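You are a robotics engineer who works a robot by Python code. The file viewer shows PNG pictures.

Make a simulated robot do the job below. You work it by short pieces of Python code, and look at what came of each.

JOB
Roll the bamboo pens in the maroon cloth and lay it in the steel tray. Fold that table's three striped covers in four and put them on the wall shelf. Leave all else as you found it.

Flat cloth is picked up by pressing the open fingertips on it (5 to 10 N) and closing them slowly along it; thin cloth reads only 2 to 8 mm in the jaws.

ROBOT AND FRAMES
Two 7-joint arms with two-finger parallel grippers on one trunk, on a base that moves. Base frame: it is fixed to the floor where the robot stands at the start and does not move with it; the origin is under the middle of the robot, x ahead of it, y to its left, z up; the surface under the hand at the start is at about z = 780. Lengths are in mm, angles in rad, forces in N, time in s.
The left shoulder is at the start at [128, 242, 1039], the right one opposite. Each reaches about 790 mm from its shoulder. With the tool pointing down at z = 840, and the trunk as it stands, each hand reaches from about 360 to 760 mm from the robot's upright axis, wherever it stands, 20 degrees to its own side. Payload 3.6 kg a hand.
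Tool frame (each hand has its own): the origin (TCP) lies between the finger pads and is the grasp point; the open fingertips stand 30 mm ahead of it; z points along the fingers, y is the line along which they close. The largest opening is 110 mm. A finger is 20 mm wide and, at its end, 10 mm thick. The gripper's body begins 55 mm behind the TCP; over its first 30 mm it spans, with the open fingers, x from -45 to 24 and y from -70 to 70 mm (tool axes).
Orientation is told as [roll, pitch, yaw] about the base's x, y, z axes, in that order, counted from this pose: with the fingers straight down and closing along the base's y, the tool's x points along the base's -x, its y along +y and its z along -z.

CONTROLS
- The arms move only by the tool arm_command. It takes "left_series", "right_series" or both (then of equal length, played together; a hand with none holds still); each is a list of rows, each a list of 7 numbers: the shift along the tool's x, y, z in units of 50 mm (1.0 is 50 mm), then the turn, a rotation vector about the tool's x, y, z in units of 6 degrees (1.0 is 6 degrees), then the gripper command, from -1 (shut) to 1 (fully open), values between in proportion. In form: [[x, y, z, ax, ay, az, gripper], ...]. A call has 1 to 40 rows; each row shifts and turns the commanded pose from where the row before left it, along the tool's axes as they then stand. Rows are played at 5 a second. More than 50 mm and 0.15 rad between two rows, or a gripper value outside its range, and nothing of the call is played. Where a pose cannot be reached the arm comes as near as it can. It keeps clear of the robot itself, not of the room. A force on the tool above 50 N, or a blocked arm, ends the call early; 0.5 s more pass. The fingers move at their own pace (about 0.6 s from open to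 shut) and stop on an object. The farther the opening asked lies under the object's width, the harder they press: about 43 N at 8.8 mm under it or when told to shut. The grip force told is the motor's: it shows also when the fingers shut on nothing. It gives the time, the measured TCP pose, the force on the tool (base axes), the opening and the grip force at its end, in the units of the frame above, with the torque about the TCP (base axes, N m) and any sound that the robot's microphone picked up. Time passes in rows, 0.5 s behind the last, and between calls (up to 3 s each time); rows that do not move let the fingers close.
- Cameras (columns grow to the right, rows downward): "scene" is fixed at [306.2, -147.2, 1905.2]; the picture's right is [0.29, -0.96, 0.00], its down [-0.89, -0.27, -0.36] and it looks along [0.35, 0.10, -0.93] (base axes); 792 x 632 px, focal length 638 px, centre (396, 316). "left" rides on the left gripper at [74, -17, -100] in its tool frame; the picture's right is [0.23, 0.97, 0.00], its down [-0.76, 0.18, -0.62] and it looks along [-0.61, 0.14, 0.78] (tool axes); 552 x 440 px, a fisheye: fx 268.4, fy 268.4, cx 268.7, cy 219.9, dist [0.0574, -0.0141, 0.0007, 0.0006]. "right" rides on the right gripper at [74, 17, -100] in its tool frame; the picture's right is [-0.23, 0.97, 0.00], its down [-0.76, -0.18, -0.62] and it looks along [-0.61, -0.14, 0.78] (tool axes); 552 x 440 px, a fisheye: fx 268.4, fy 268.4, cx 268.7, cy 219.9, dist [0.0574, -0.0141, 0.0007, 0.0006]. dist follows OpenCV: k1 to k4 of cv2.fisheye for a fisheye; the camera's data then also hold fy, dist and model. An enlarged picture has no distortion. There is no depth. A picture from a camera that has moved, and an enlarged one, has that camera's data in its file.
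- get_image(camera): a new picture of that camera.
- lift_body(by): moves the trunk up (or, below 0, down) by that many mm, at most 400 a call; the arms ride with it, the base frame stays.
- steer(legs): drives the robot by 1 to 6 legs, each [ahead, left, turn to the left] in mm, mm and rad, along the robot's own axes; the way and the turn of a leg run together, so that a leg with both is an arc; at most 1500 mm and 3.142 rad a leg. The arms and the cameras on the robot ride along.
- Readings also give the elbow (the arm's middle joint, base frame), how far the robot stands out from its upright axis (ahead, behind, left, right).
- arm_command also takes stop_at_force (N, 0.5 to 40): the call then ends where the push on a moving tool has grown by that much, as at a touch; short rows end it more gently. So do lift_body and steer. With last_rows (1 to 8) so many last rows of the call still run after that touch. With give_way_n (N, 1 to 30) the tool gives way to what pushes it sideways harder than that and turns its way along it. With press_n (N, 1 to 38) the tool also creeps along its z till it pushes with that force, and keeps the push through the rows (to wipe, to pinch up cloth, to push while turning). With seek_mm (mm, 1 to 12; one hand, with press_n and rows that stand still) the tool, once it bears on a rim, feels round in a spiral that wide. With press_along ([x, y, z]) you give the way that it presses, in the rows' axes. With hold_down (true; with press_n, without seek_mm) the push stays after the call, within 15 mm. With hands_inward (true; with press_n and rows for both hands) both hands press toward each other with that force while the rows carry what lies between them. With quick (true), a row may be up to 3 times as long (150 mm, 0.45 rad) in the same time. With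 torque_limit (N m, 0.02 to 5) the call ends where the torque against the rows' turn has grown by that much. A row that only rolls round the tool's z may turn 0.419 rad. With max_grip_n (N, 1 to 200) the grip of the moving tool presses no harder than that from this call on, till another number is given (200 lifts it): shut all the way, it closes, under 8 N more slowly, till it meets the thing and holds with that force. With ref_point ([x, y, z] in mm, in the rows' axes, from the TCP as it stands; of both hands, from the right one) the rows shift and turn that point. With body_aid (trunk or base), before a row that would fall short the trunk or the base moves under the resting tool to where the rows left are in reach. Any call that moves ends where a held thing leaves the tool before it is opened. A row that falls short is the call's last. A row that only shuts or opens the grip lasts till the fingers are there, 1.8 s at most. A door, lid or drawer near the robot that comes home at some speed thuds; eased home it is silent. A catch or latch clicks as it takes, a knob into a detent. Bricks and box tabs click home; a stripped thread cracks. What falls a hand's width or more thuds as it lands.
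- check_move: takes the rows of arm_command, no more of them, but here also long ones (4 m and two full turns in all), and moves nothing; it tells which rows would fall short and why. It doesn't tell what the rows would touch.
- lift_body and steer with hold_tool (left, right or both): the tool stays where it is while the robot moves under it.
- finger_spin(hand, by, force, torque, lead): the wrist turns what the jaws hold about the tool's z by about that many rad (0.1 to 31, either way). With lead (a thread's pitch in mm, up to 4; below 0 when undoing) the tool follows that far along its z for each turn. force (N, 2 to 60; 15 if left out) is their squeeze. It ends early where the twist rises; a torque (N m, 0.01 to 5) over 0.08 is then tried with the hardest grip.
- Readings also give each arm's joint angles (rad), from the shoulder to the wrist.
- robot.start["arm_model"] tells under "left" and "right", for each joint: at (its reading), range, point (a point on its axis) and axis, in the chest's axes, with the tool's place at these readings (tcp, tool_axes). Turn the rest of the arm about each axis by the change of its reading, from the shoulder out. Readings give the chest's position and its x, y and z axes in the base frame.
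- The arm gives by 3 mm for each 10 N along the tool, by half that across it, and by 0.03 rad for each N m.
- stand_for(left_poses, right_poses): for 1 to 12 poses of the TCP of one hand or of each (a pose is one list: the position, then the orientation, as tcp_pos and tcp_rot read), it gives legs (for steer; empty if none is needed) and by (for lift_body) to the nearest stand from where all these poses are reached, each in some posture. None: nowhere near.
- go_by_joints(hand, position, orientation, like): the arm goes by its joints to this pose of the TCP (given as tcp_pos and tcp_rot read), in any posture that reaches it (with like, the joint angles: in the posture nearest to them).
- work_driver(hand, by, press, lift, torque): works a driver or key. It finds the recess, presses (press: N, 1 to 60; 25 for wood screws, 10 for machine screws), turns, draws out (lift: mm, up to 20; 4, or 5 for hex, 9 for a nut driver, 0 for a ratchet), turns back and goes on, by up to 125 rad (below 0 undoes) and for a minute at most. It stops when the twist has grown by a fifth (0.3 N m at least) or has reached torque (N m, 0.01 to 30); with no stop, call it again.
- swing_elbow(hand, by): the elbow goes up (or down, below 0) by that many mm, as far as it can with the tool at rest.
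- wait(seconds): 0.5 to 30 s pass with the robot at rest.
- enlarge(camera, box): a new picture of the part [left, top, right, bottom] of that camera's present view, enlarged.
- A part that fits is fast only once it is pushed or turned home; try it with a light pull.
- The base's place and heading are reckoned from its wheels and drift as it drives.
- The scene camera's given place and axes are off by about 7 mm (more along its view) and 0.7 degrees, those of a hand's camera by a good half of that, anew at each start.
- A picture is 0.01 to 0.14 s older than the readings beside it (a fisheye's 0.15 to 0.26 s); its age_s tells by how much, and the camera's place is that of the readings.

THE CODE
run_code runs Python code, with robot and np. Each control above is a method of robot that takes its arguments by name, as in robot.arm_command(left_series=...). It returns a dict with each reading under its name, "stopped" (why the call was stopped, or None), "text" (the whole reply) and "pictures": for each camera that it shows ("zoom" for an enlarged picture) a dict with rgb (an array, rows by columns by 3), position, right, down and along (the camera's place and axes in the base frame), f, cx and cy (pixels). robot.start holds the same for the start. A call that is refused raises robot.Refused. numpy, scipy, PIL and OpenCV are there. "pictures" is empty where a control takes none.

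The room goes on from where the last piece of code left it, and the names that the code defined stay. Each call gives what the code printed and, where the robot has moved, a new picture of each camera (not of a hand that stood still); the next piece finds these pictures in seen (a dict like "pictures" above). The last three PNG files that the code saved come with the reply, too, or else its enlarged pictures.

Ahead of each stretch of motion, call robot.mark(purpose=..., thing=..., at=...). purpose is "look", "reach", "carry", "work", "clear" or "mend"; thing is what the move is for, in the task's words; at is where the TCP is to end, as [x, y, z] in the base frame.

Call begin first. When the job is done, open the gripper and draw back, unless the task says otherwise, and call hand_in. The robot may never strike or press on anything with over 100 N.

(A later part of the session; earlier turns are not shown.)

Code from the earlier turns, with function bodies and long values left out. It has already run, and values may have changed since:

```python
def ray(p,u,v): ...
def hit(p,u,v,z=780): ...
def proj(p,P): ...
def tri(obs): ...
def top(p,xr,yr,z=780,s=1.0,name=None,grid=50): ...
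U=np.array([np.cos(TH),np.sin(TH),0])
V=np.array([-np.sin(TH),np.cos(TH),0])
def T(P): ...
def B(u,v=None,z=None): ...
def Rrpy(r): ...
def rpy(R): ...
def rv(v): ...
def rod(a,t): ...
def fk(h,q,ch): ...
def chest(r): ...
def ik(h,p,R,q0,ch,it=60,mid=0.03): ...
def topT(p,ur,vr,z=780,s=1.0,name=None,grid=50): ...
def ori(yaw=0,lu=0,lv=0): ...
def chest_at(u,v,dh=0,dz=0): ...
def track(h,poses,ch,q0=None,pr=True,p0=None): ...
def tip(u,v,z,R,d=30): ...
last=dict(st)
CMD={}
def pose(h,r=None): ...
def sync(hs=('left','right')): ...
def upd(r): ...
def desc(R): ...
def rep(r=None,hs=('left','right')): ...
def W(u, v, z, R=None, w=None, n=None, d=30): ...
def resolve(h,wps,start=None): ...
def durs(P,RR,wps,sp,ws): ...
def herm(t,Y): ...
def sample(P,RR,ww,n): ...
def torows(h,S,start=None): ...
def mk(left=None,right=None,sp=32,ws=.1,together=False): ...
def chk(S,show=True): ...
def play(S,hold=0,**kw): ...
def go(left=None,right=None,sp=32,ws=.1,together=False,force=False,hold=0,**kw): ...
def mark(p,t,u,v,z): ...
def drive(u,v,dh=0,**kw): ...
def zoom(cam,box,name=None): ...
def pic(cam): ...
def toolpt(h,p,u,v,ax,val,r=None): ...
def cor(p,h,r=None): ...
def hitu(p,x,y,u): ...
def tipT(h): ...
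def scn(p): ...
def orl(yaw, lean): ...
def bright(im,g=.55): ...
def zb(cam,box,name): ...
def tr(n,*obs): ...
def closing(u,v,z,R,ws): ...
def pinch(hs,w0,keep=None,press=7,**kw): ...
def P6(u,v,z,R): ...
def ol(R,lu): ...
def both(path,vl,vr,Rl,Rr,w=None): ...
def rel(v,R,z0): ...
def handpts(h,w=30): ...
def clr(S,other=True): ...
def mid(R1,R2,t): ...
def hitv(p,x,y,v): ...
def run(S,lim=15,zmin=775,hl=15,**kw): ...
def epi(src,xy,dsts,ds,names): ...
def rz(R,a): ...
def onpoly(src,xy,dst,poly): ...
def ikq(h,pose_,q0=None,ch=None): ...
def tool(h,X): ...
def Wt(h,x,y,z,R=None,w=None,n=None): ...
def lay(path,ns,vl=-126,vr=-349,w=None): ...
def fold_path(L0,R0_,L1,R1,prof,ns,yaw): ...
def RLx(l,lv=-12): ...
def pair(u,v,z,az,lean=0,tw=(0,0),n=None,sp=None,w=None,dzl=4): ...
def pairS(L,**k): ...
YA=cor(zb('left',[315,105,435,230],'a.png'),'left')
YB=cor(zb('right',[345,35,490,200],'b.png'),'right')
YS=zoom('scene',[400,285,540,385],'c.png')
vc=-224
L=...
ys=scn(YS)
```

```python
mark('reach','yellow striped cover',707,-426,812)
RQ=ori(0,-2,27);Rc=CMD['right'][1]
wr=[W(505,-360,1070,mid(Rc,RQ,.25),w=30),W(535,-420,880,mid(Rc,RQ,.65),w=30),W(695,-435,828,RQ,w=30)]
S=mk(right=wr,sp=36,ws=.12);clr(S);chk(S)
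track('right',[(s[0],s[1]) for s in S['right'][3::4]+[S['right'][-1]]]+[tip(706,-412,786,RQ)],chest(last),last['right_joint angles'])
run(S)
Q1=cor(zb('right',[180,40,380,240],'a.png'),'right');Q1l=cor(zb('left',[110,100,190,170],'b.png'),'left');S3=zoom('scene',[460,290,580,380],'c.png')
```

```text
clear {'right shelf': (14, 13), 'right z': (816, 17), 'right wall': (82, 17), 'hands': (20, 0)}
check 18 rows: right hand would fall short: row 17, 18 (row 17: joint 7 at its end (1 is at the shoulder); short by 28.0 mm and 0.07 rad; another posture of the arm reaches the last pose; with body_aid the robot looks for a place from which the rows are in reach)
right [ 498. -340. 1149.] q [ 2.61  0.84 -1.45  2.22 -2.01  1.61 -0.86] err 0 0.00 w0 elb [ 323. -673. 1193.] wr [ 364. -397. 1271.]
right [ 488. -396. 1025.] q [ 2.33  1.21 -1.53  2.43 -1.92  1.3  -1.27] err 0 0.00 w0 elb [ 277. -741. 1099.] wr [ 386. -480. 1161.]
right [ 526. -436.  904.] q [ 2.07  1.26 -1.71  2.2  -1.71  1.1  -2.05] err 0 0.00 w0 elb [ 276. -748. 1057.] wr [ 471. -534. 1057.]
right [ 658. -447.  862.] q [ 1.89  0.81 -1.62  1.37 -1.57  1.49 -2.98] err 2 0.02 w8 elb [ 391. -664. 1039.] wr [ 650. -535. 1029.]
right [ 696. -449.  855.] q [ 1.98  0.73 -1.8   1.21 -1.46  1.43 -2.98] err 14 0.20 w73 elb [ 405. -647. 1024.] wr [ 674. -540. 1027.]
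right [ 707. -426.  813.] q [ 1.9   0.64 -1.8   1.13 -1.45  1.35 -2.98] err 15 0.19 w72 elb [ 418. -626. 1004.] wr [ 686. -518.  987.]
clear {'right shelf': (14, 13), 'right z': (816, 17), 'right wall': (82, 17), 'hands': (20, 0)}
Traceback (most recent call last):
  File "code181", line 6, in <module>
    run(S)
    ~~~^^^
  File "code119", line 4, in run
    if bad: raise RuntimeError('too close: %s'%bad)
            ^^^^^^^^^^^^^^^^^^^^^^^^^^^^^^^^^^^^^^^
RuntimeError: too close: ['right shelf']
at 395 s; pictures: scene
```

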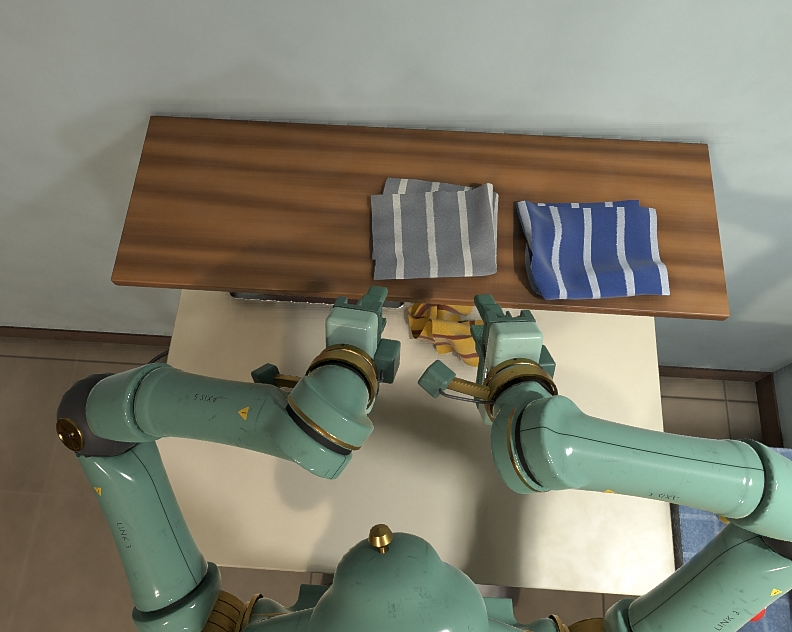

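```python
RQ=ori(-18,0,27)
wr=[W(505,-345,1070,mid(Rc,RQ,.2),w=30),W(530,-400,870,mid(Rc,RQ,.6),w=30),W(697,-435,826,RQ,w=30)]
S=mk(right=wr,sp=36,ws=.12);clr(S);chk(S)
track('right',[(s[0],s[1]) for s in S['right'][3::4]+[S['right'][-1]]]+[tip(706,-412,786,RQ)],chest(last),last['right_joint angles'])
run(S)
Q1=cor(zb('right',[180,40,380,240],'a.png'),'right');Q1l=cor(zb('left',[110,100,190,170],'b.png'),'left');S3=zoom('scene',[460,290,580,380],'c.png')
```

```text
clear {'right shelf': (23, 14), 'right z': (814, 18), 'right wall': (88, 18), 'hands': (18, 0)}
check 19 rows: every row is in reach
right [ 497. -329. 1149.] q [ 2.63  0.78 -1.46  2.21 -2.05  1.65 -0.76] err 0 0.00 w0 elb [ 329. -659. 1205.] wr [ 360. -379. 1271.]
right [ 487. -378. 1020.] q [ 2.35  1.11 -1.55  2.48 -2.07  1.37 -0.95] err 0 0.00 w0 elb [ 300. -726. 1113.] wr [ 376. -450. 1156.]
right [ 519. -414.  894.] q [ 2.07  1.22 -1.75  2.29 -1.91  1.05 -1.56] err 0 0.00 w0 elb [ 287. -742. 1058.] wr [ 452. -504. 1047.]
right [ 636. -437.  862.] q [ 2.    0.88 -1.78  1.56 -1.48  1.27 -2.5 ] err 0 0.00 w0 elb [ 374. -682. 1058.] wr [ 617. -528. 1027.]
right [ 697. -449.  853.] q [ 1.95  0.63 -1.78  1.05 -1.43  1.53 -2.96] err 0 0.00 w0 elb [ 422. -621. 1052.] wr [ 697. -535. 1022.]
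right [ 706. -426.  813.] q [ 1.88  0.56 -1.79  0.98 -1.41  1.45 -2.95] err 0 0.00 w0 elb [ 434. -599. 1031.] wr [ 706. -512.  982.]
clear {'right shelf': (23, 14), 'right z': (814, 18), 'right wall': (88, 18), 'hands': (18, 0)}
t 399.1 stopped None base [75.0, -207.0, 0.229] chest [ 136. -218. 1044.]
  right tcp [ 695.8 -448.1  853.4] tip [ 695.7 -434.5  826.7] ori [-17.8  -0.3  27. ] dcmd [-1.2  0.5  0.7] w 30.0 gf 0.1 F [-0.5  0.1  0.2] elb [ 422. -622. 1049.] q [ 1.94  0.64 -1.76  1.06 -1.46  1.55 -2.96]
at 399 s; pictures: scene, right, a.png, b.png, c.png
```

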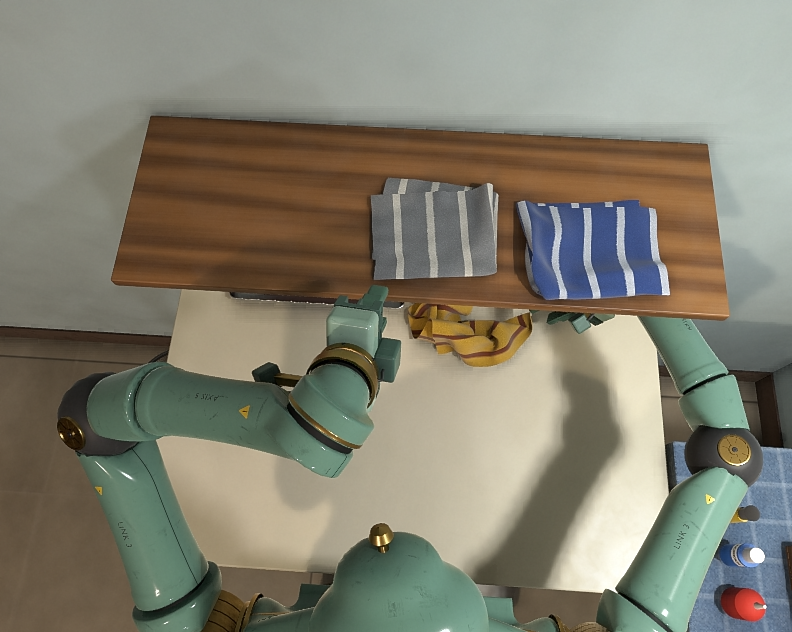

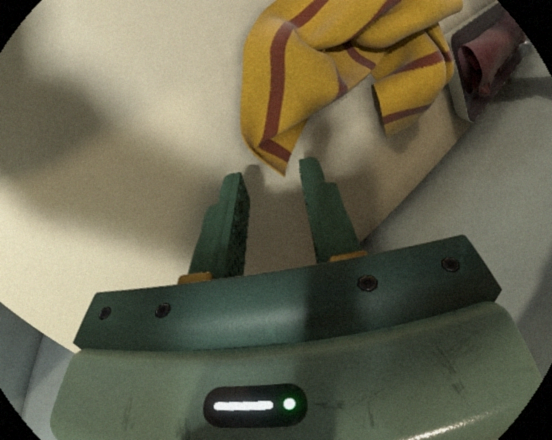

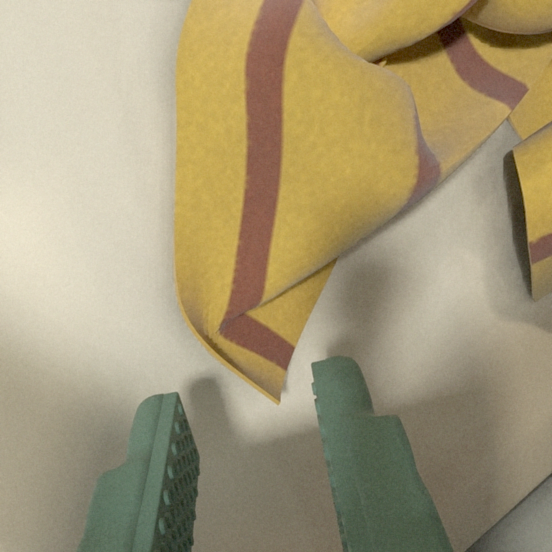

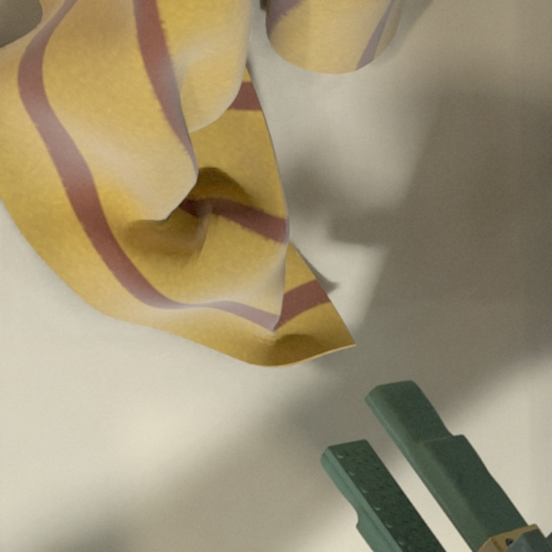

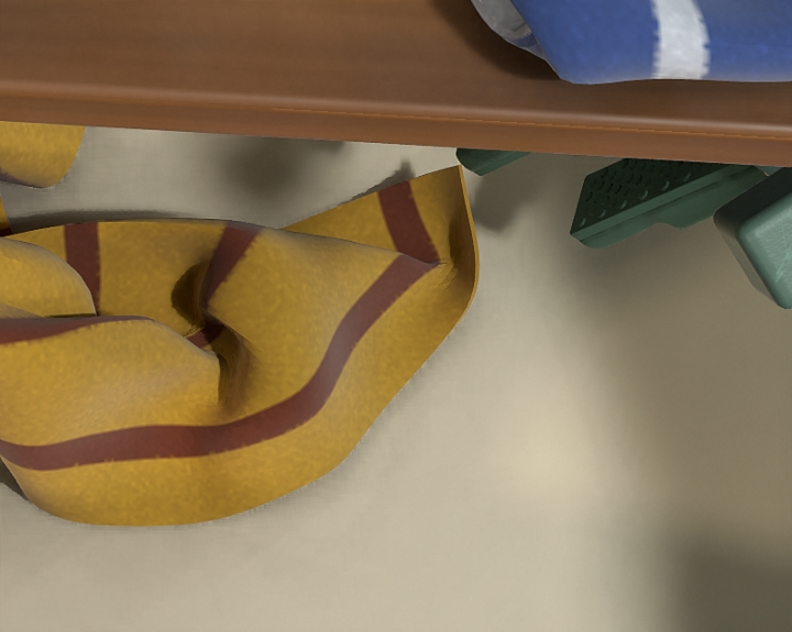

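```python
s3=scn(S3);p,R=pose('right')
print('near finger tip corner pred',proj(s3,p+R@[10,-15,30]).round(),proj(s3,p+R@[-10,-15,30]).round(),'far',proj(s3,p+R@[10,15,30]).round())
print('left cam pred',proj(Q1l,p+R@[10,-15,30]).round(),proj(Q1l,p+R@[10,15,30]).round())
for n,a,b,c in [('Q',(279,404),(355,346),(461,166)),('st out',(288,369),(330,299),(409,181)),('st in',(295,348),(316,279),(378,191)),('kink',(221,330),(275,329),(439,263))]:
    tr(n+' rl',(Q1,*a),(Q1l,*b));tr(n+' rs',(Q1,*a),(s3,*c))
edgeL=[(355,346),(325,353),(295,363),(265,366),(235,358),(190,338),(150,326),(105,313)]
for xy in [(250,382),(220,360),(195,335),(178,300),(175,250),(175,180)]: print(onpoly(Q1,xy,Q1l,edgeL))
```

```text
near finger tip corner pred [572. 232.] [588. 172.] far [488. 178.]
left cam pred [313. 429.] [347. 384.]
Q rl [ 708.1 -423.1  807.4] [3.3 3.3]
Q rs [ 711.3 -420.   792.8] [0.4 0.4]
st out rl [ 708.9 -410.9  791.5] [3.3 3.3]
st out rs [ 711.2 -407.8  778.6] [0.1 0.1]
st in rl [ 707.  -404.2  786.7] [3.1 3.1]
st in rs [ 710.1 -400.1  771.9] [0.1 0.1]
kink rl [ 687.2 -420.7  787.4] [2.7 2.7]
kink rs [ 689.7 -417.6  770.9] [0.3 0.3]
(array([ 695.4, -426.3,  803.7]), np.float64(0.5))
(array([ 686.8, -428.9,  799.1]), np.float64(0.4))
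(array([ 678.8, -429.8,  794. ]), np.float64(0.2))
(array([ 670.4, -426.9,  786.9]), np.float64(0.1))
(array([ 660.4, -419.1,  783.3]), np.float64(0.2))
(array([ 646.7, -409.3,  784. ]), np.float64(0.2))
at 399 s; pictures: none, as the robot has not moved
```

```python
RQ=ori(-17,0,27)
run(mk(right=[W(701,-427,808,RQ,w=28,n=2),W(704,-417.5,792,RQ,w=28,n=3)]),zmin=778,hold=1)
Q2=cor(zb('right',[210,100,350,240],'a.png'),'right');Q2l=cor(zb('left',[110,100,190,170],'b.png'),'left');S3=zoom('scene',[460,290,580,380],'c.png')
```

```text
clear {'right shelf': (38, 0), 'right z': (780, 4), 'right wall': (82, 4), 'hands': (348, 0)}
t 400.4 stopped None base [75.0, -207.0, 0.229] chest [ 136. -218. 1044.]
  right tcp [ 703.2 -430.9  819.1] tip [ 703.2 -417.3  792.4] ori [-17.1   0.   27. ] dcmd [-0.8  0.2  0.4] w 27.1 gf 0.1 F [-0.4  0.1  0.2] elb [ 430. -607. 1030.] q [ 1.87  0.58 -1.74  1.01 -1.46  1.48 -2.96]
at 400 s; pictures: scene, right, a.png, b.png, c.png
```

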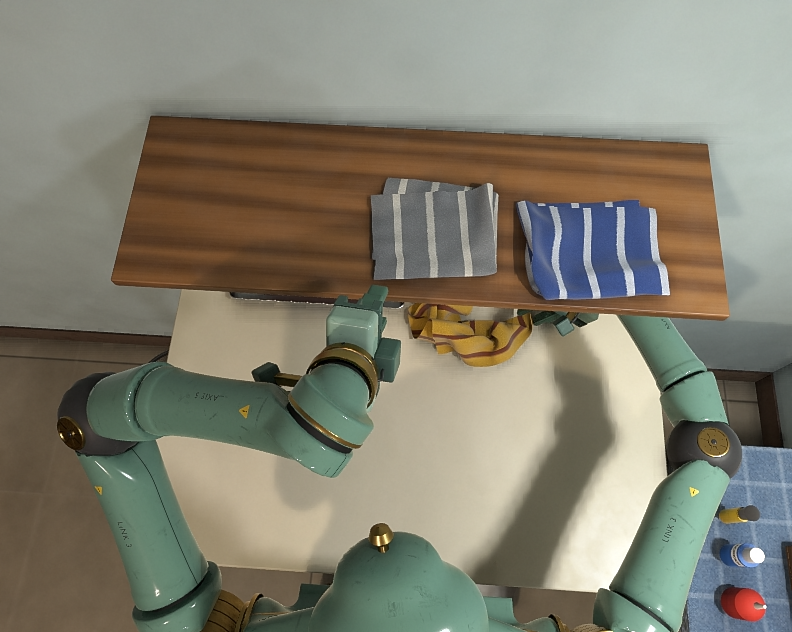

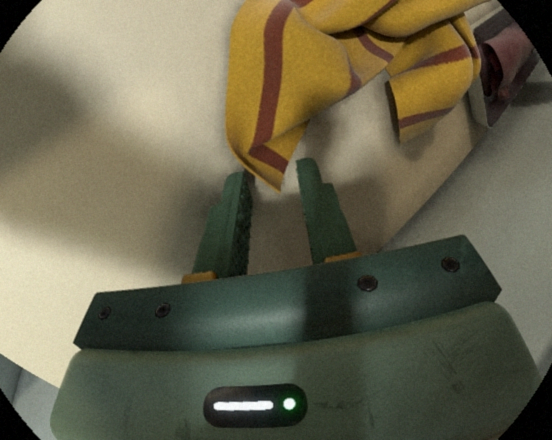

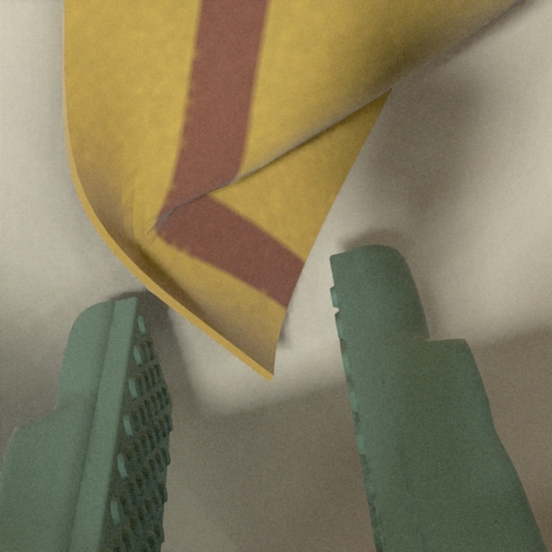

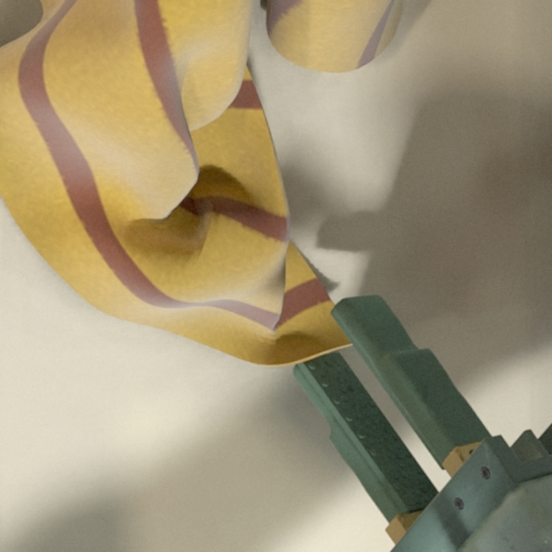

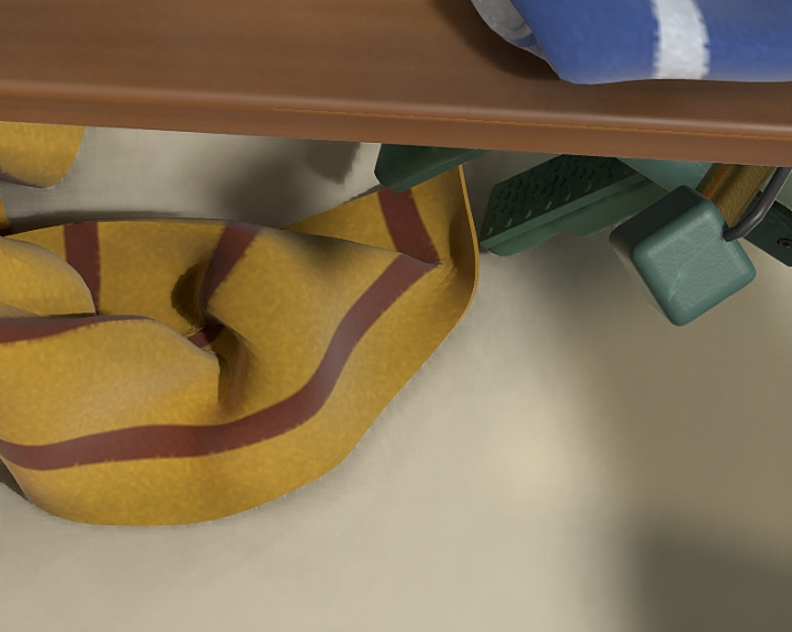

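```python
for n,a,b in [('Q',(279,404),(273,378)),('st out',(288,369),(286,307)),('kink',(221,330),(158,231))]:
    X=tr(n,(Q1,*a),(Q2,*b));print(tool('right',X))
```

```text
Q [ 736.8 -408.1  743.2] [0.5 0.5]
[-36.2  -3.8  78. ]
st out [ 738.1 -391.2  719.8] [1.1 1.1]
[-36.1   0.9 106.5]
kink [ 701.1 -409.1  732.4] [1.7 1.7]
[ -3.8 -19.7  87.2]
at 400 s; pictures: none, as the robot has not moved
```

```python
run(mk(right=[W(702,-417,789,RQ,w=19,n=1),W(701,-417.5,787,RQ,w=10,n=1),W(700.5,-418,785,RQ,w=0,n=1),W(700.5,-418,784.6,RQ,w=0,n=2)]),zmin=776)
Q3=cor(zb('right',[210,100,350,240],'a.png'),'right');Q2l=cor(zb('left',[110,100,190,170],'b.png'),'left');S3=zoom('scene',[460,290,580,380],'c.png')
```

```text
clear {'right shelf': (68, 0), 'right z': (779, 4), 'right wall': (84, 0), 'hands': (356, 0)}
t 401.5 stopped None base [75.0, -207.0, 0.229] chest [ 136. -218. 1044.]
  right tcp [ 700.2 -431.9  812.2] tip [ 700.2 -418.2  785.5] ori [-17.1  -0.1  27.1] dcmd [-0.3 -0.3  0.9] w 1.9 gf 7.6 F [-0.3  0.2  1.5] elb [ 429. -610. 1027.] q [ 1.86  0.59 -1.74  1.03 -1.46  1.46 -2.95]
at 402 s; pictures: scene, right, a.png, b.png, c.png
```

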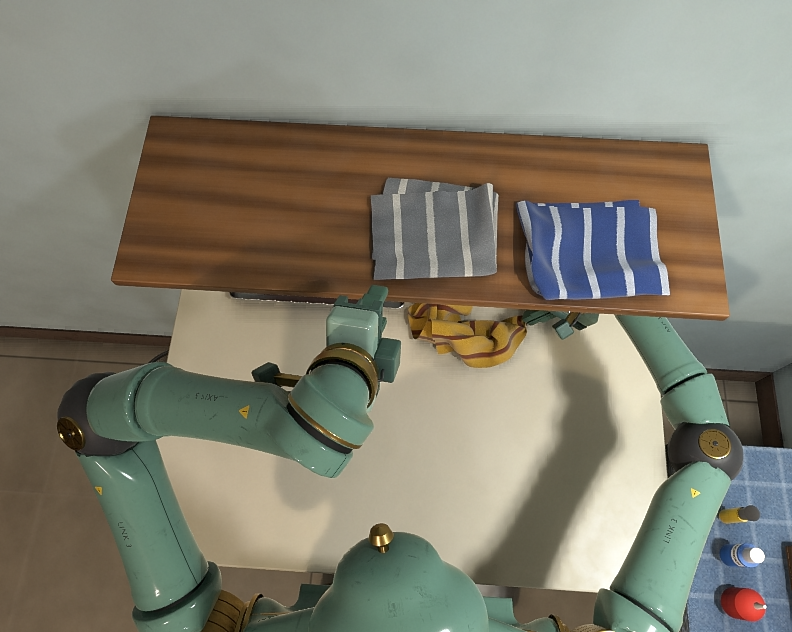

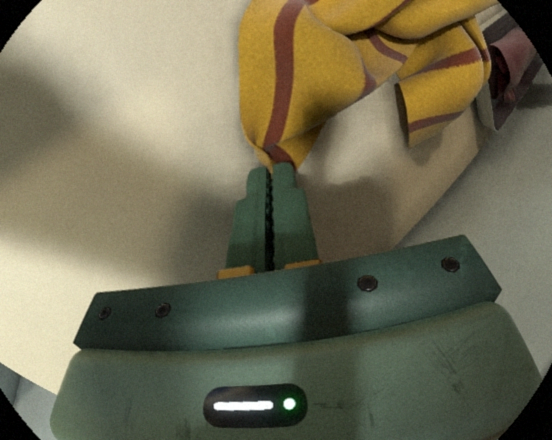

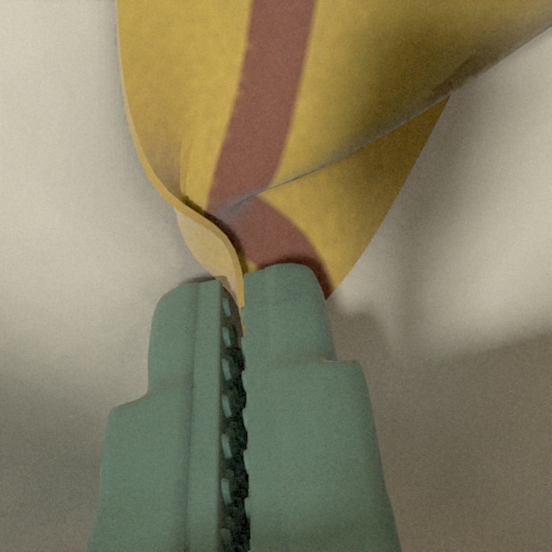

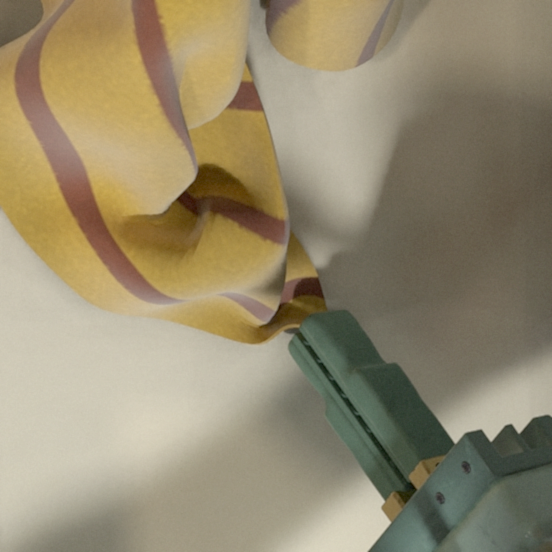

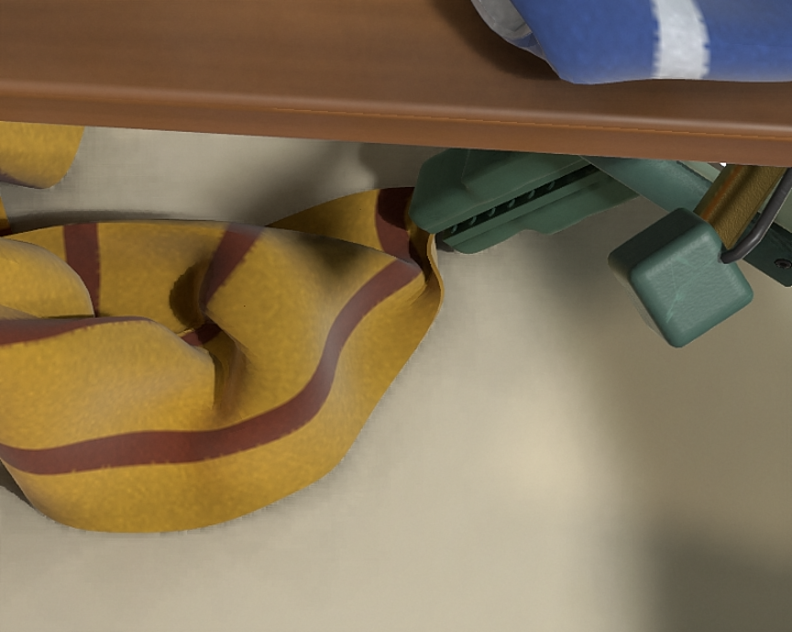

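```python
mark('work','yellow striped cover',515,-400,935)
wr=[W(692,-420,812,RQ,n=2),W(600,-410,845,ori(-45,8,22)),W(525,-395,910,ori(-70,18,15))]
run(mk(right=wr,sp=26),zmin=776)
R3=zb('right',[100,0,440,300],'a.png');L7=zb('left',[20,0,260,220],'b.png');S3=zoom('scene',[400,290,620,460],'c.png')
```

```text
clear {'right shelf': (1, 7), 'right z': (790, 0), 'right wall': (88, 0), 'hands': (198, 12)}
Traceback (most recent call last):
  File "code187", line 3, in <module>
    run(mk(right=wr,sp=26),zmin=776)
    ~~~^^^^^^^^^^^^^^^^^^^^^^^^^^^^^
  File "code119", line 4, in run
    if bad: raise RuntimeError('too close: %s'%bad)
            ^^^^^^^^^^^^^^^^^^^^^^^^^^^^^^^^^^^^^^^
RuntimeError: too close: ['right shelf']
at 402 s; pictures: none, as the robot has not moved
```

```python
wr=[W(690,-420,806,RQ,n=2),W(595,-410,820,ori(-45,10,22)),W(515,-395,900,ori(-70,20,15))]
run(mk(right=wr,sp=26),zmin=776)
R3=zb('right',[100,0,440,300],'a.png');L7=zb('left',[20,0,260,220],'b.png');S3=zoom('scene',[400,290,620,460],'c.png')
```

```text
clear {'right shelf': (30, 7), 'right z': (788, 0), 'right wall': (89, 0), 'hands': (209, 12)}
t 404.5 stopped None base [75.0, -207.0, 0.229] chest [ 136. -218. 1044.]
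  right tcp [ 504.1 -402.5  927.8] tip [ 514.2 -394.8  900.6] ori [-70.2  20.   15.1] dcmd [-0.8  0.1  0.6] w 1.9 gf 7.6 F [-0.2  0.3  0. ] elb [ 323. -716. 1098.] q [ 2.25  1.05 -1.75  2.33 -2.01  1.42 -1.01]
at 405 s; pictures: scene, right, a.png, b.png, c.png
```

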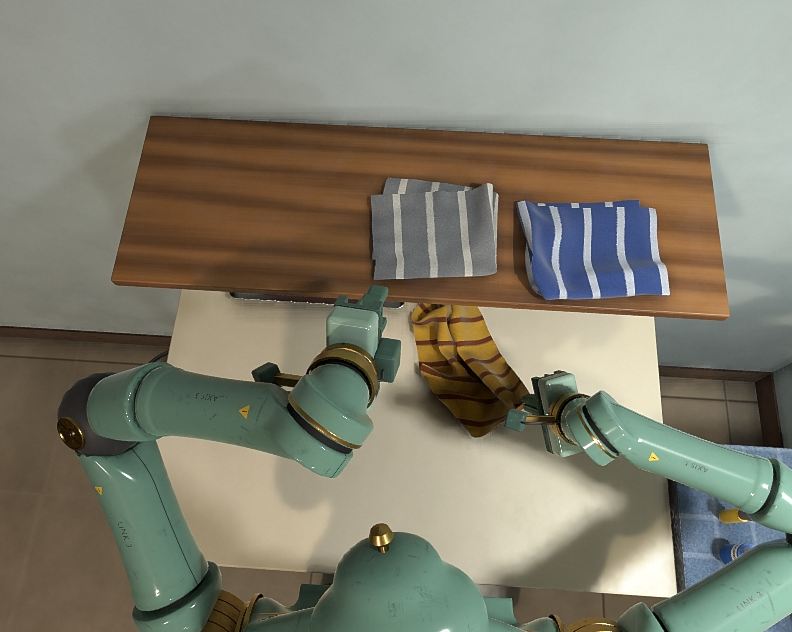

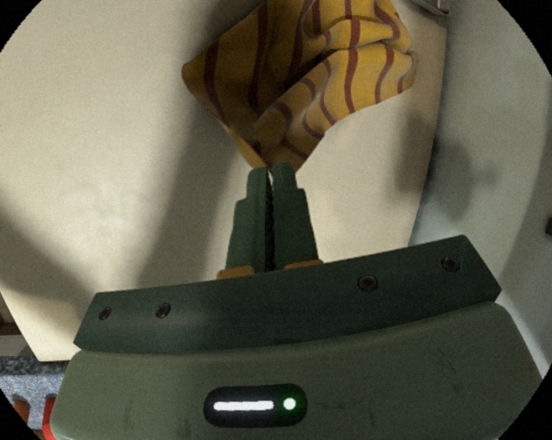

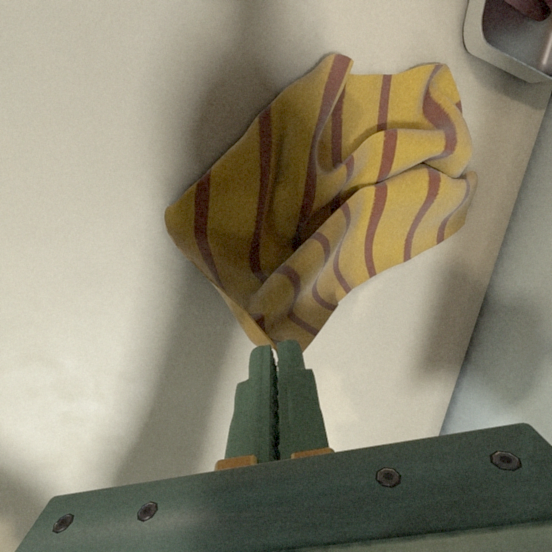

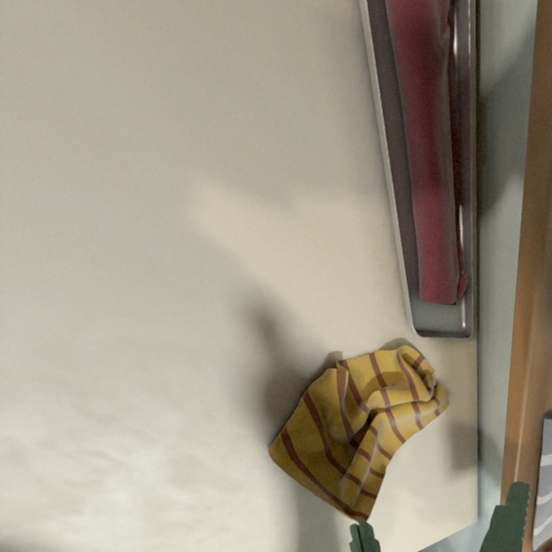

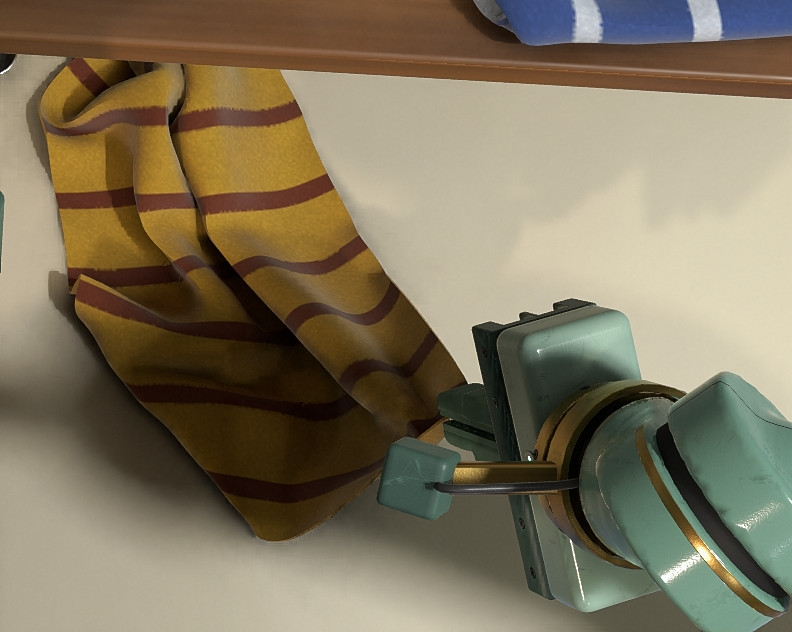

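```python
mark('work','yellow striped cover',415,-255,1265)
drive(-90,-135)
RH=ori(-90,28,5);RLv=ori(-90,10,-60)
wr=[W(405,-300,1040,ori(-80,22,10)),W(430,-250,1240,RH)]
wl=[W(420,-50,1160,mid(CMD['left'][1],RLv,.5),w=30),W(410,-50,1090,RLv,w=30)]
S=mk(left=wl,right=wr,together=True,sp=28)
for h in S: track(h,[(s[0],s[1]) for s in S[h][5::6]+[S[h][-1]]],chest(last),last[h+'_joint angles'])
run(S,hold=3)
S3=zoom('scene',[320,340,560,540],'a.png');L7=zb('left',[130,0,430,300],'b.png');R3=zb('right',[100,20,340,240],'c.png')
```

```text
t 406.7 stopped None base [-58.1, -155.1, 0.227] chest [  22. -137. 1044.]
  left tcp [ 407.5  -80.8 1229.8] tip [ 430.8  -85.5 1211.5] ori [-94.4  51.5 -10.4] dcmd [0. 0. 0.] w 30.0 gf 0.1 F [ 0.  -0.7  0.1] elb [ 281.  205. 1212.] q [ 2.46  0.41 -1.12  1.85  2.2  -2.25  0.58]
  right tcp [ 390.3 -323.   927.8] tip [ 400.5 -315.4  900.6] ori [-70.2  20.1  15. ] dcmd [0. 0. 0.] w 1.9 gf 7.5 F [-0.4  0.1  0. ] elb [ 208. -636. 1099.] q [ 2.25  1.05 -1.75  2.33 -2.01  1.42 -1.02]
left [ 406.  -37. 1189.] q [ 2.14  0.64 -0.85  1.94  2.28 -2.    0.44] err 0 0.00 w0 elb [ 291.  272. 1125.] wr [ 304.   57. 1319.]
left [ 406.  -26. 1129.] q [ 1.71  0.74 -0.61  1.99  2.34 -1.7   0.24] err 0 0.00 w0 elb [ 284.  302. 1022.] wr [ 360.  123. 1237.]
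left [ 406.  -24. 1105.] q [ 1.55  0.75 -0.54  1.99  2.37 -1.61  0.15] err 0 0.00 w0 elb [275. 306. 984.] wr [ 379.  139. 1197.]
right [ 393. -309. 1044.] q [ 2.5   0.91 -1.63  2.15 -1.84  1.7  -1.02] err 0 0.00 w0 elb [ 216. -607. 1161.] wr [ 323. -343. 1217.]
right [ 408. -271. 1204.] q [ 2.77  0.6  -1.6   1.66 -1.81  2.02 -1.17] err 0 0.00 w0 elb [ 213. -530. 1251.] wr [ 323. -292. 1373.]
right [ 416. -253. 1266.] q [ 2.85  0.43 -1.61  1.38 -1.88  2.17 -1.31] err 0 0.00 w0 elb [ 209. -484. 1280.] wr [ 327. -268. 1433.]
clear {'left shelf': (117, 14), 'left z': (1054, 15), 'left wall': (377, 14), 'right shelf': (144, 6), 'right z': (901, 0), 'right wall': (392, 15), 'hands': (157, 6)}
t 410.6 stopped None base [-58.1, -155.1, 0.227] chest [  22. -137. 1044.]
  left tcp [ 405.2  -24.  1104.7] tip [ 409.4  -49.8 1090.1] ori [-90.4   9.9 -60. ] dcmd [-0.5  0.2  0.1] w 30.0 gf 0.0 F [ 0.1 -0.2  0.5] elb [274. 306. 985.] q [ 1.55  0.75 -0.54  2.    2.37 -1.61  0.14]
  right tcp [ 415.1 -251.6 1266.8] tip [ 429.3 -249.1 1240.5] ori [-89.9  28.1   5.1] dcmd [-0.8  0.9  0.4] w 1.9 gf 7.7 F [-0.5  0.1 -0.3] elb [ 217. -484. 1274.] q [ 2.8   0.43 -1.53  1.38 -1.97  2.23 -1.33]
at 412 s; pictures: scene, right, left, a.png, b.png, c.png
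```

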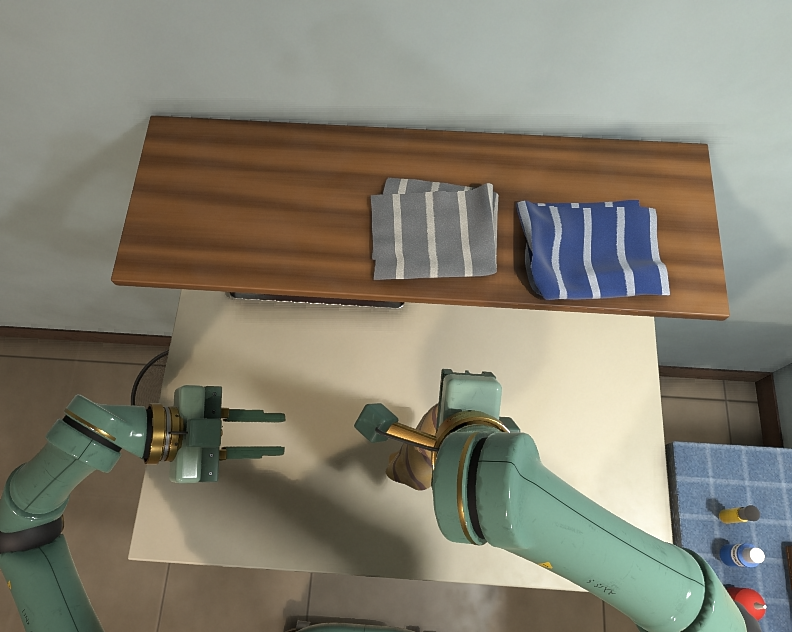

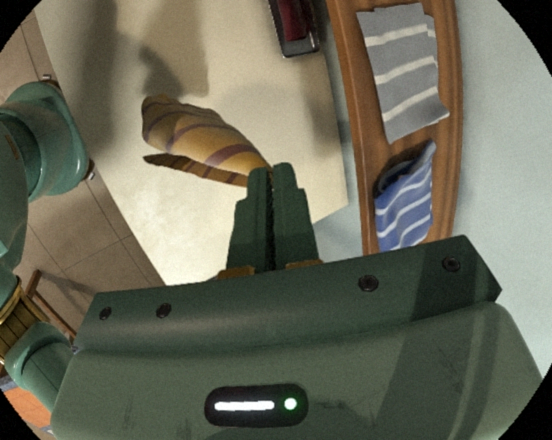

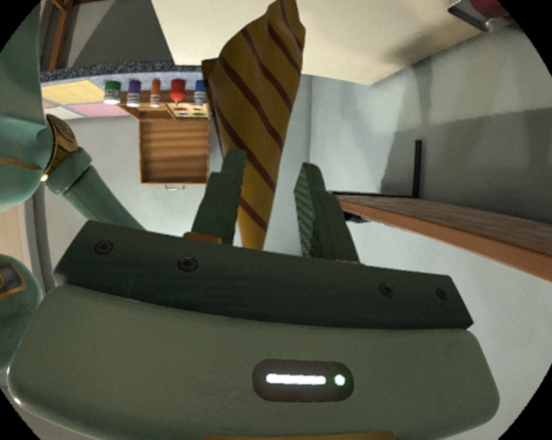

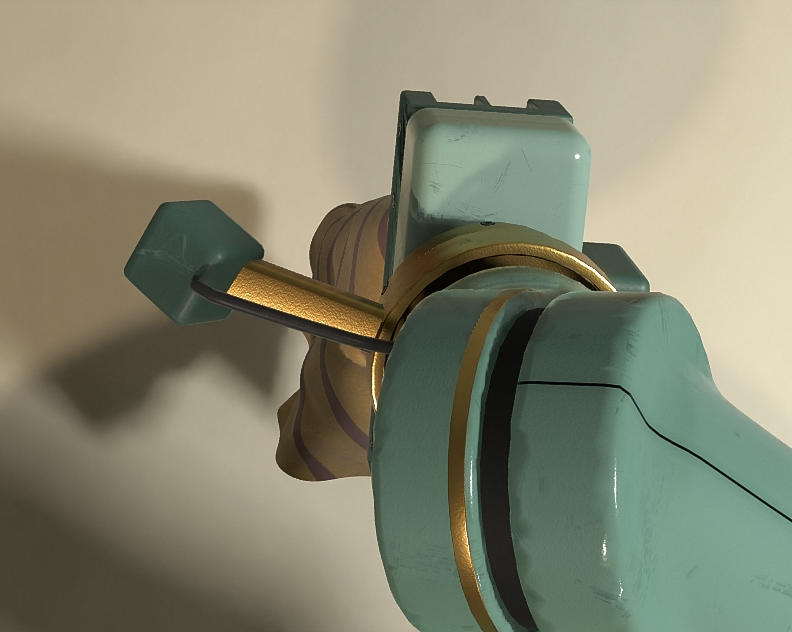

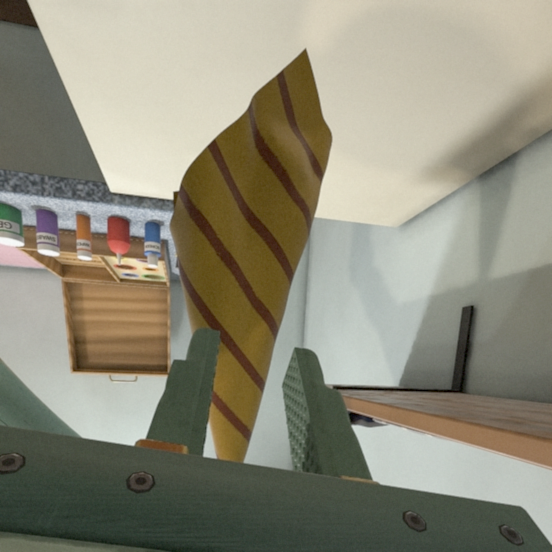

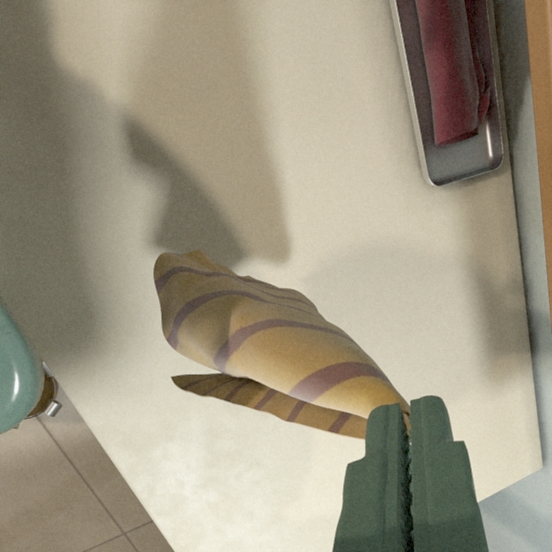

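```python
L7=zb('left',[180,20,290,130],'a.png');R3=zb('right',[130,85,260,200],'b.png');L8=zb('left',[160,0,340,160],'c.png');L7c=cor(L7,'left');R3c=cor(R3,'right');L8c=cor(L8,'left')
```

```text
at 416 s; pictures: a.png, b.png, c.png
```

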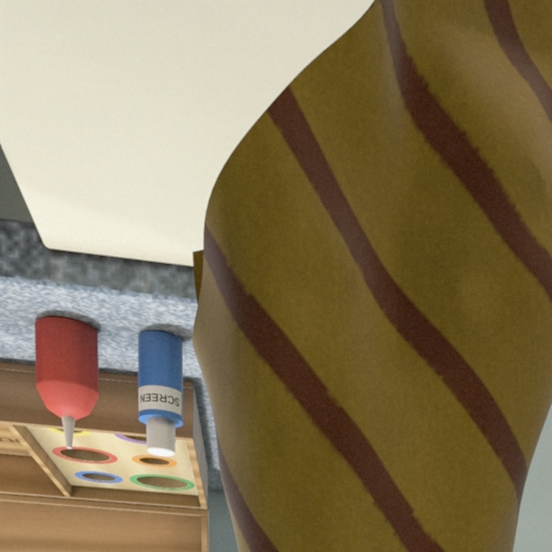

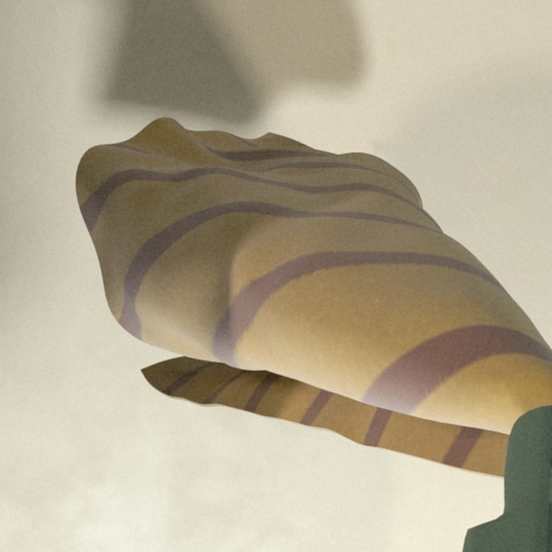

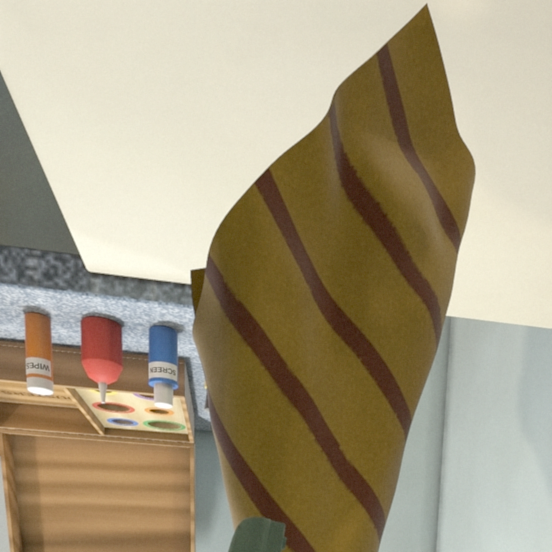

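```python
Rp=tr('R',(L7c,193,252),(R3c,142,371));print(Rp-tipT('right'))
for z in (830,850,870): print('S',T(hit(L8c,427,4,z=z)).round())
tr('S',(L8c,427,4),(R3c,270,134))
# the flap's lower (short) edge and long edge as seen from above
for xy,z in [((185,357),Rp[2]-10),((270,373),Rp[2]-30),((165,392),Rp[2]+25),((250,411),Rp[2]+115),((367,444),Rp[2]+205)]: print(xy,T(hit(R3c,*xy,z=z)).round())
```

```text
R [ 361.8 -276.2  933.2] [2. 2.]
[ -67.42  -27.08 -307.29]
S [ 468. -221.  830.]
S [ 461. -197.  850.]
S [ 454. -172.  870.]
S [ 465.2 -215.5  834.6] [0.9 0.9]
(185, 357) [ 382. -279.  923.]
(270, 373) [ 413. -303.  903.]
(165, 392) [ 369. -281.  958.]
(250, 411) [ 392. -275. 1048.]
(367, 444) [ 410. -267. 1138.]
at 416 s; pictures: none, as the robot has not moved
```

```python
RL1=ori(-90,0,-76)
for RH2,pt in [(rz(RH,-90),(420,-300,1235)),(ori(-180,10,-22),(420,-300,1235)),(ori(-180,14,-15),(420,-300,1235))]:
    S=mk(left=[W(393,-165,950,RL1,w=34)],right=[W(*pt,RH2)],together=True,sp=24,ws=.11);clr(S);ok=chk(S)
    for h in S: track(h,[(s[0],s[1]) for s in [S[h][len(S[h])//2],S[h][-1]]],chest(last),last[h+'_joint angles'])
    if ok: break
```

```text
clear {'left shelf': (117, 0), 'left z': (880, 16), 'left wall': (377, 0), 'right shelf': (167, 7), 'right z': (1229, 16), 'right wall': (324, 16), 'hands': (230, 0)}
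check 17 rows: right hand would fall short: row 13, 14, 15 (row 13: joint 1, 6 at its end (1 is at the shoulder); short by 2.0 mm and 0.087 rad; the last pose is in reach with the trunk moved by 50.0 mm; with body_aid the robot looks for a place from which the rows are in reach)
left [ 399.  -85. 1024.] q [ 1.24  0.61 -0.54  2.09  2.13 -1.4   0.03] err 0 0.00 w0 elb [267. 272. 900.] wr [ 387.   92. 1093.]
left [ 393. -136.  957.] q [ 1.    0.46 -0.58  2.06  1.98 -1.28 -0.15] err 0 0.00 w0 elb [243. 228. 833.] wr [ 393.   48. 1003.]
right [ 417. -271. 1264.] q [ 2.9   0.26 -1.77  1.23 -2.29  2.65 -0.98] err 0 0.00 w0 elb [ 206. -430. 1299.] wr [ 346. -214. 1431.]
right [ 417. -286. 1261.] q [ 2.95  0.01 -2.28  0.96 -2.14  2.84 -0.79] err 33 0.04 w45 elb [ 207. -361. 1303.] wr [ 425. -198. 1402.]
clear {'left shelf': (117, 0), 'left z': (880, 16), 'left wall': (377, 0), 'right shelf': (168, 7), 'right z': (1230, 16), 'right wall': (335, 16), 'hands': (230, 0)}
check 17 rows: every row is in reach
left [ 399.  -85. 1024.] q [ 1.24  0.61 -0.54  2.09  2.13 -1.4   0.03] err 0 0.00 w0 elb [267. 272. 900.] wr [ 387.   92. 1093.]
left [ 393. -136.  957.] q [ 1.    0.46 -0.58  2.06  1.98 -1.28 -0.15] err 0 0.00 w0 elb [243. 228. 833.] wr [ 393.   48. 1003.]
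right [ 415. -272. 1264.] q [ 2.88  0.31 -1.7   1.27 -2.24  2.58 -0.88] err 0 0.00 w0 elb [ 208. -446. 1294.] wr [ 340. -229. 1433.]
right [ 415. -289. 1262.] q [ 2.95  0.16 -2.04  1.06 -2.26  2.84 -0.64] err 11 0.01 w14 elb [ 202. -401. 1305.] wr [ 390. -219. 1427.]
at 416 s; pictures: scene
```

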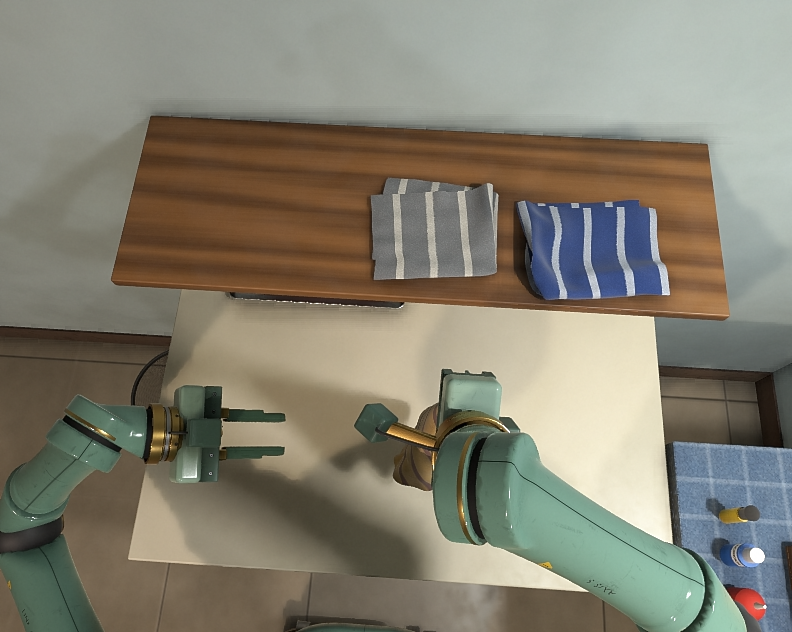

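```python
mark('reach','yellow striped cover',395,-205,1015)
r=upd(robot.lift_body(by=80));sync();rep(r)
dz=tipT('right')[2]-1240.5;print(dz)
RH2=ori(-180,13,-16);RL1=ori(-90,0,-72)
S=mk(left=[W(395,-160,955+dz,RL1,w=34)],right=[W(422,-295,1233+dz,RH2)],together=True,sp=24,ws=.11);clr(S);ok=chk(S)
for h in S: track(h,[(s[0],s[1]) for s in [S[h][len(S[h])//2],S[h][-1]]],chest(last),last[h+'_joint angles'])
run(S,hold=4)
S3=zoom('scene',[380,380,540,520],'a.png');L7=zb('left',[160,40,400,280],'b.png');R3=zb('right',[130,20,370,240],'c.png');L7c=cor(L7,'left');R3c=cor(R3,'right')
```

```text
t 417.9 stopped None base [-58.1, -155.1, 0.227] chest [ -11. -137. 1123.]
  left tcp [ 406.7  -23.8 1183.2] tip [ 410.9  -49.6 1168.6] ori [-90.3   9.8 -60. ] dcmd [0. 0. 0.] w 30.0 gf 0.1 F [ 0.6 -0.2  0.4] elb [ 241.  311. 1088.] q [ 1.55  0.78 -0.71  1.87  2.4  -1.51 -0.02]
  right tcp [ 416.6 -251.7 1344.6] tip [ 430.7 -249.1 1318.3] ori [-89.9  28.2   5. ] dcmd [0. 0. 0.] w 1.9 gf 7.6 F [-0.2  0.3 -0.1] elb [ 179. -469. 1365.] q [ 2.76  0.39 -1.71  1.27 -1.8   2.06 -1.35]
77.77762934737439
clear {'left shelf': (117, 5), 'left z': (972, 16), 'left wall': (376, 1), 'right shelf': (220, 16), 'right z': (1306, 16), 'right wall': (341, 16), 'hands': (230, 0)}
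check 17 rows: every row is in reach
left [ 400.  -82. 1106.] q [ 1.31  0.68 -0.72  1.95  2.21 -1.3  -0.12] err 0 0.00 w0 elb [ 245.  285. 1021.] wr [ 389.   92. 1182.]
left [ 395. -131. 1042.] q [ 1.12  0.55 -0.76  1.92  2.08 -1.18 -0.25] err 0 0.00 w0 elb [239. 251. 965.] wr [ 395.   49. 1101.]
right [ 416. -271. 1341.] q [ 2.81  0.27 -1.85  1.17 -1.96  2.31 -0.77] err 0 0.00 w0 elb [ 174. -436. 1378.] wr [ 339. -240. 1512.]
right [ 415. -287. 1339.] q [ 2.83  0.15 -2.05  0.96 -2.03  2.6  -0.46] err 0 0.00 w0 elb [ 177. -399. 1382.] wr [ 373. -235. 1517.]
clear {'left shelf': (117, 5), 'left z': (972, 16), 'left wall': (376, 1), 'right shelf': (220, 16), 'right z': (1306, 16), 'right wall': (341, 16), 'hands': (230, 0)}
t 422.5 stopped None base [-58.1, -155.1, 0.227] chest [ -12. -137. 1123.]
  left tcp [ 393.8 -131.2 1043.4] tip [ 393.9 -159.8 1034.2] ori [-89.7   0.3 -72.1] dcmd [-1.2  0.2  1.4] w 34.0 gf 0.0 F [ 0.1 -0.1  0.6] elb [237. 253. 967.] q [ 1.12  0.56 -0.76  1.93  2.08 -1.17 -0.24]
  right tcp [ 414.1 -286.6 1340.9] tip [ 420.8 -294.8 1312.8] ori [179.9  12.9 -16. ] dcmd [-1.2  0.2  2. ] w 1.9 gf 7.6 F [-0.4  0.2 -0.1] elb [ 171. -396. 1385.] q [ 2.85  0.13 -2.1   0.95 -1.97  2.57 -0.45]
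at 423 s; pictures: scene, right, left, a.png, b.png, c.png
```

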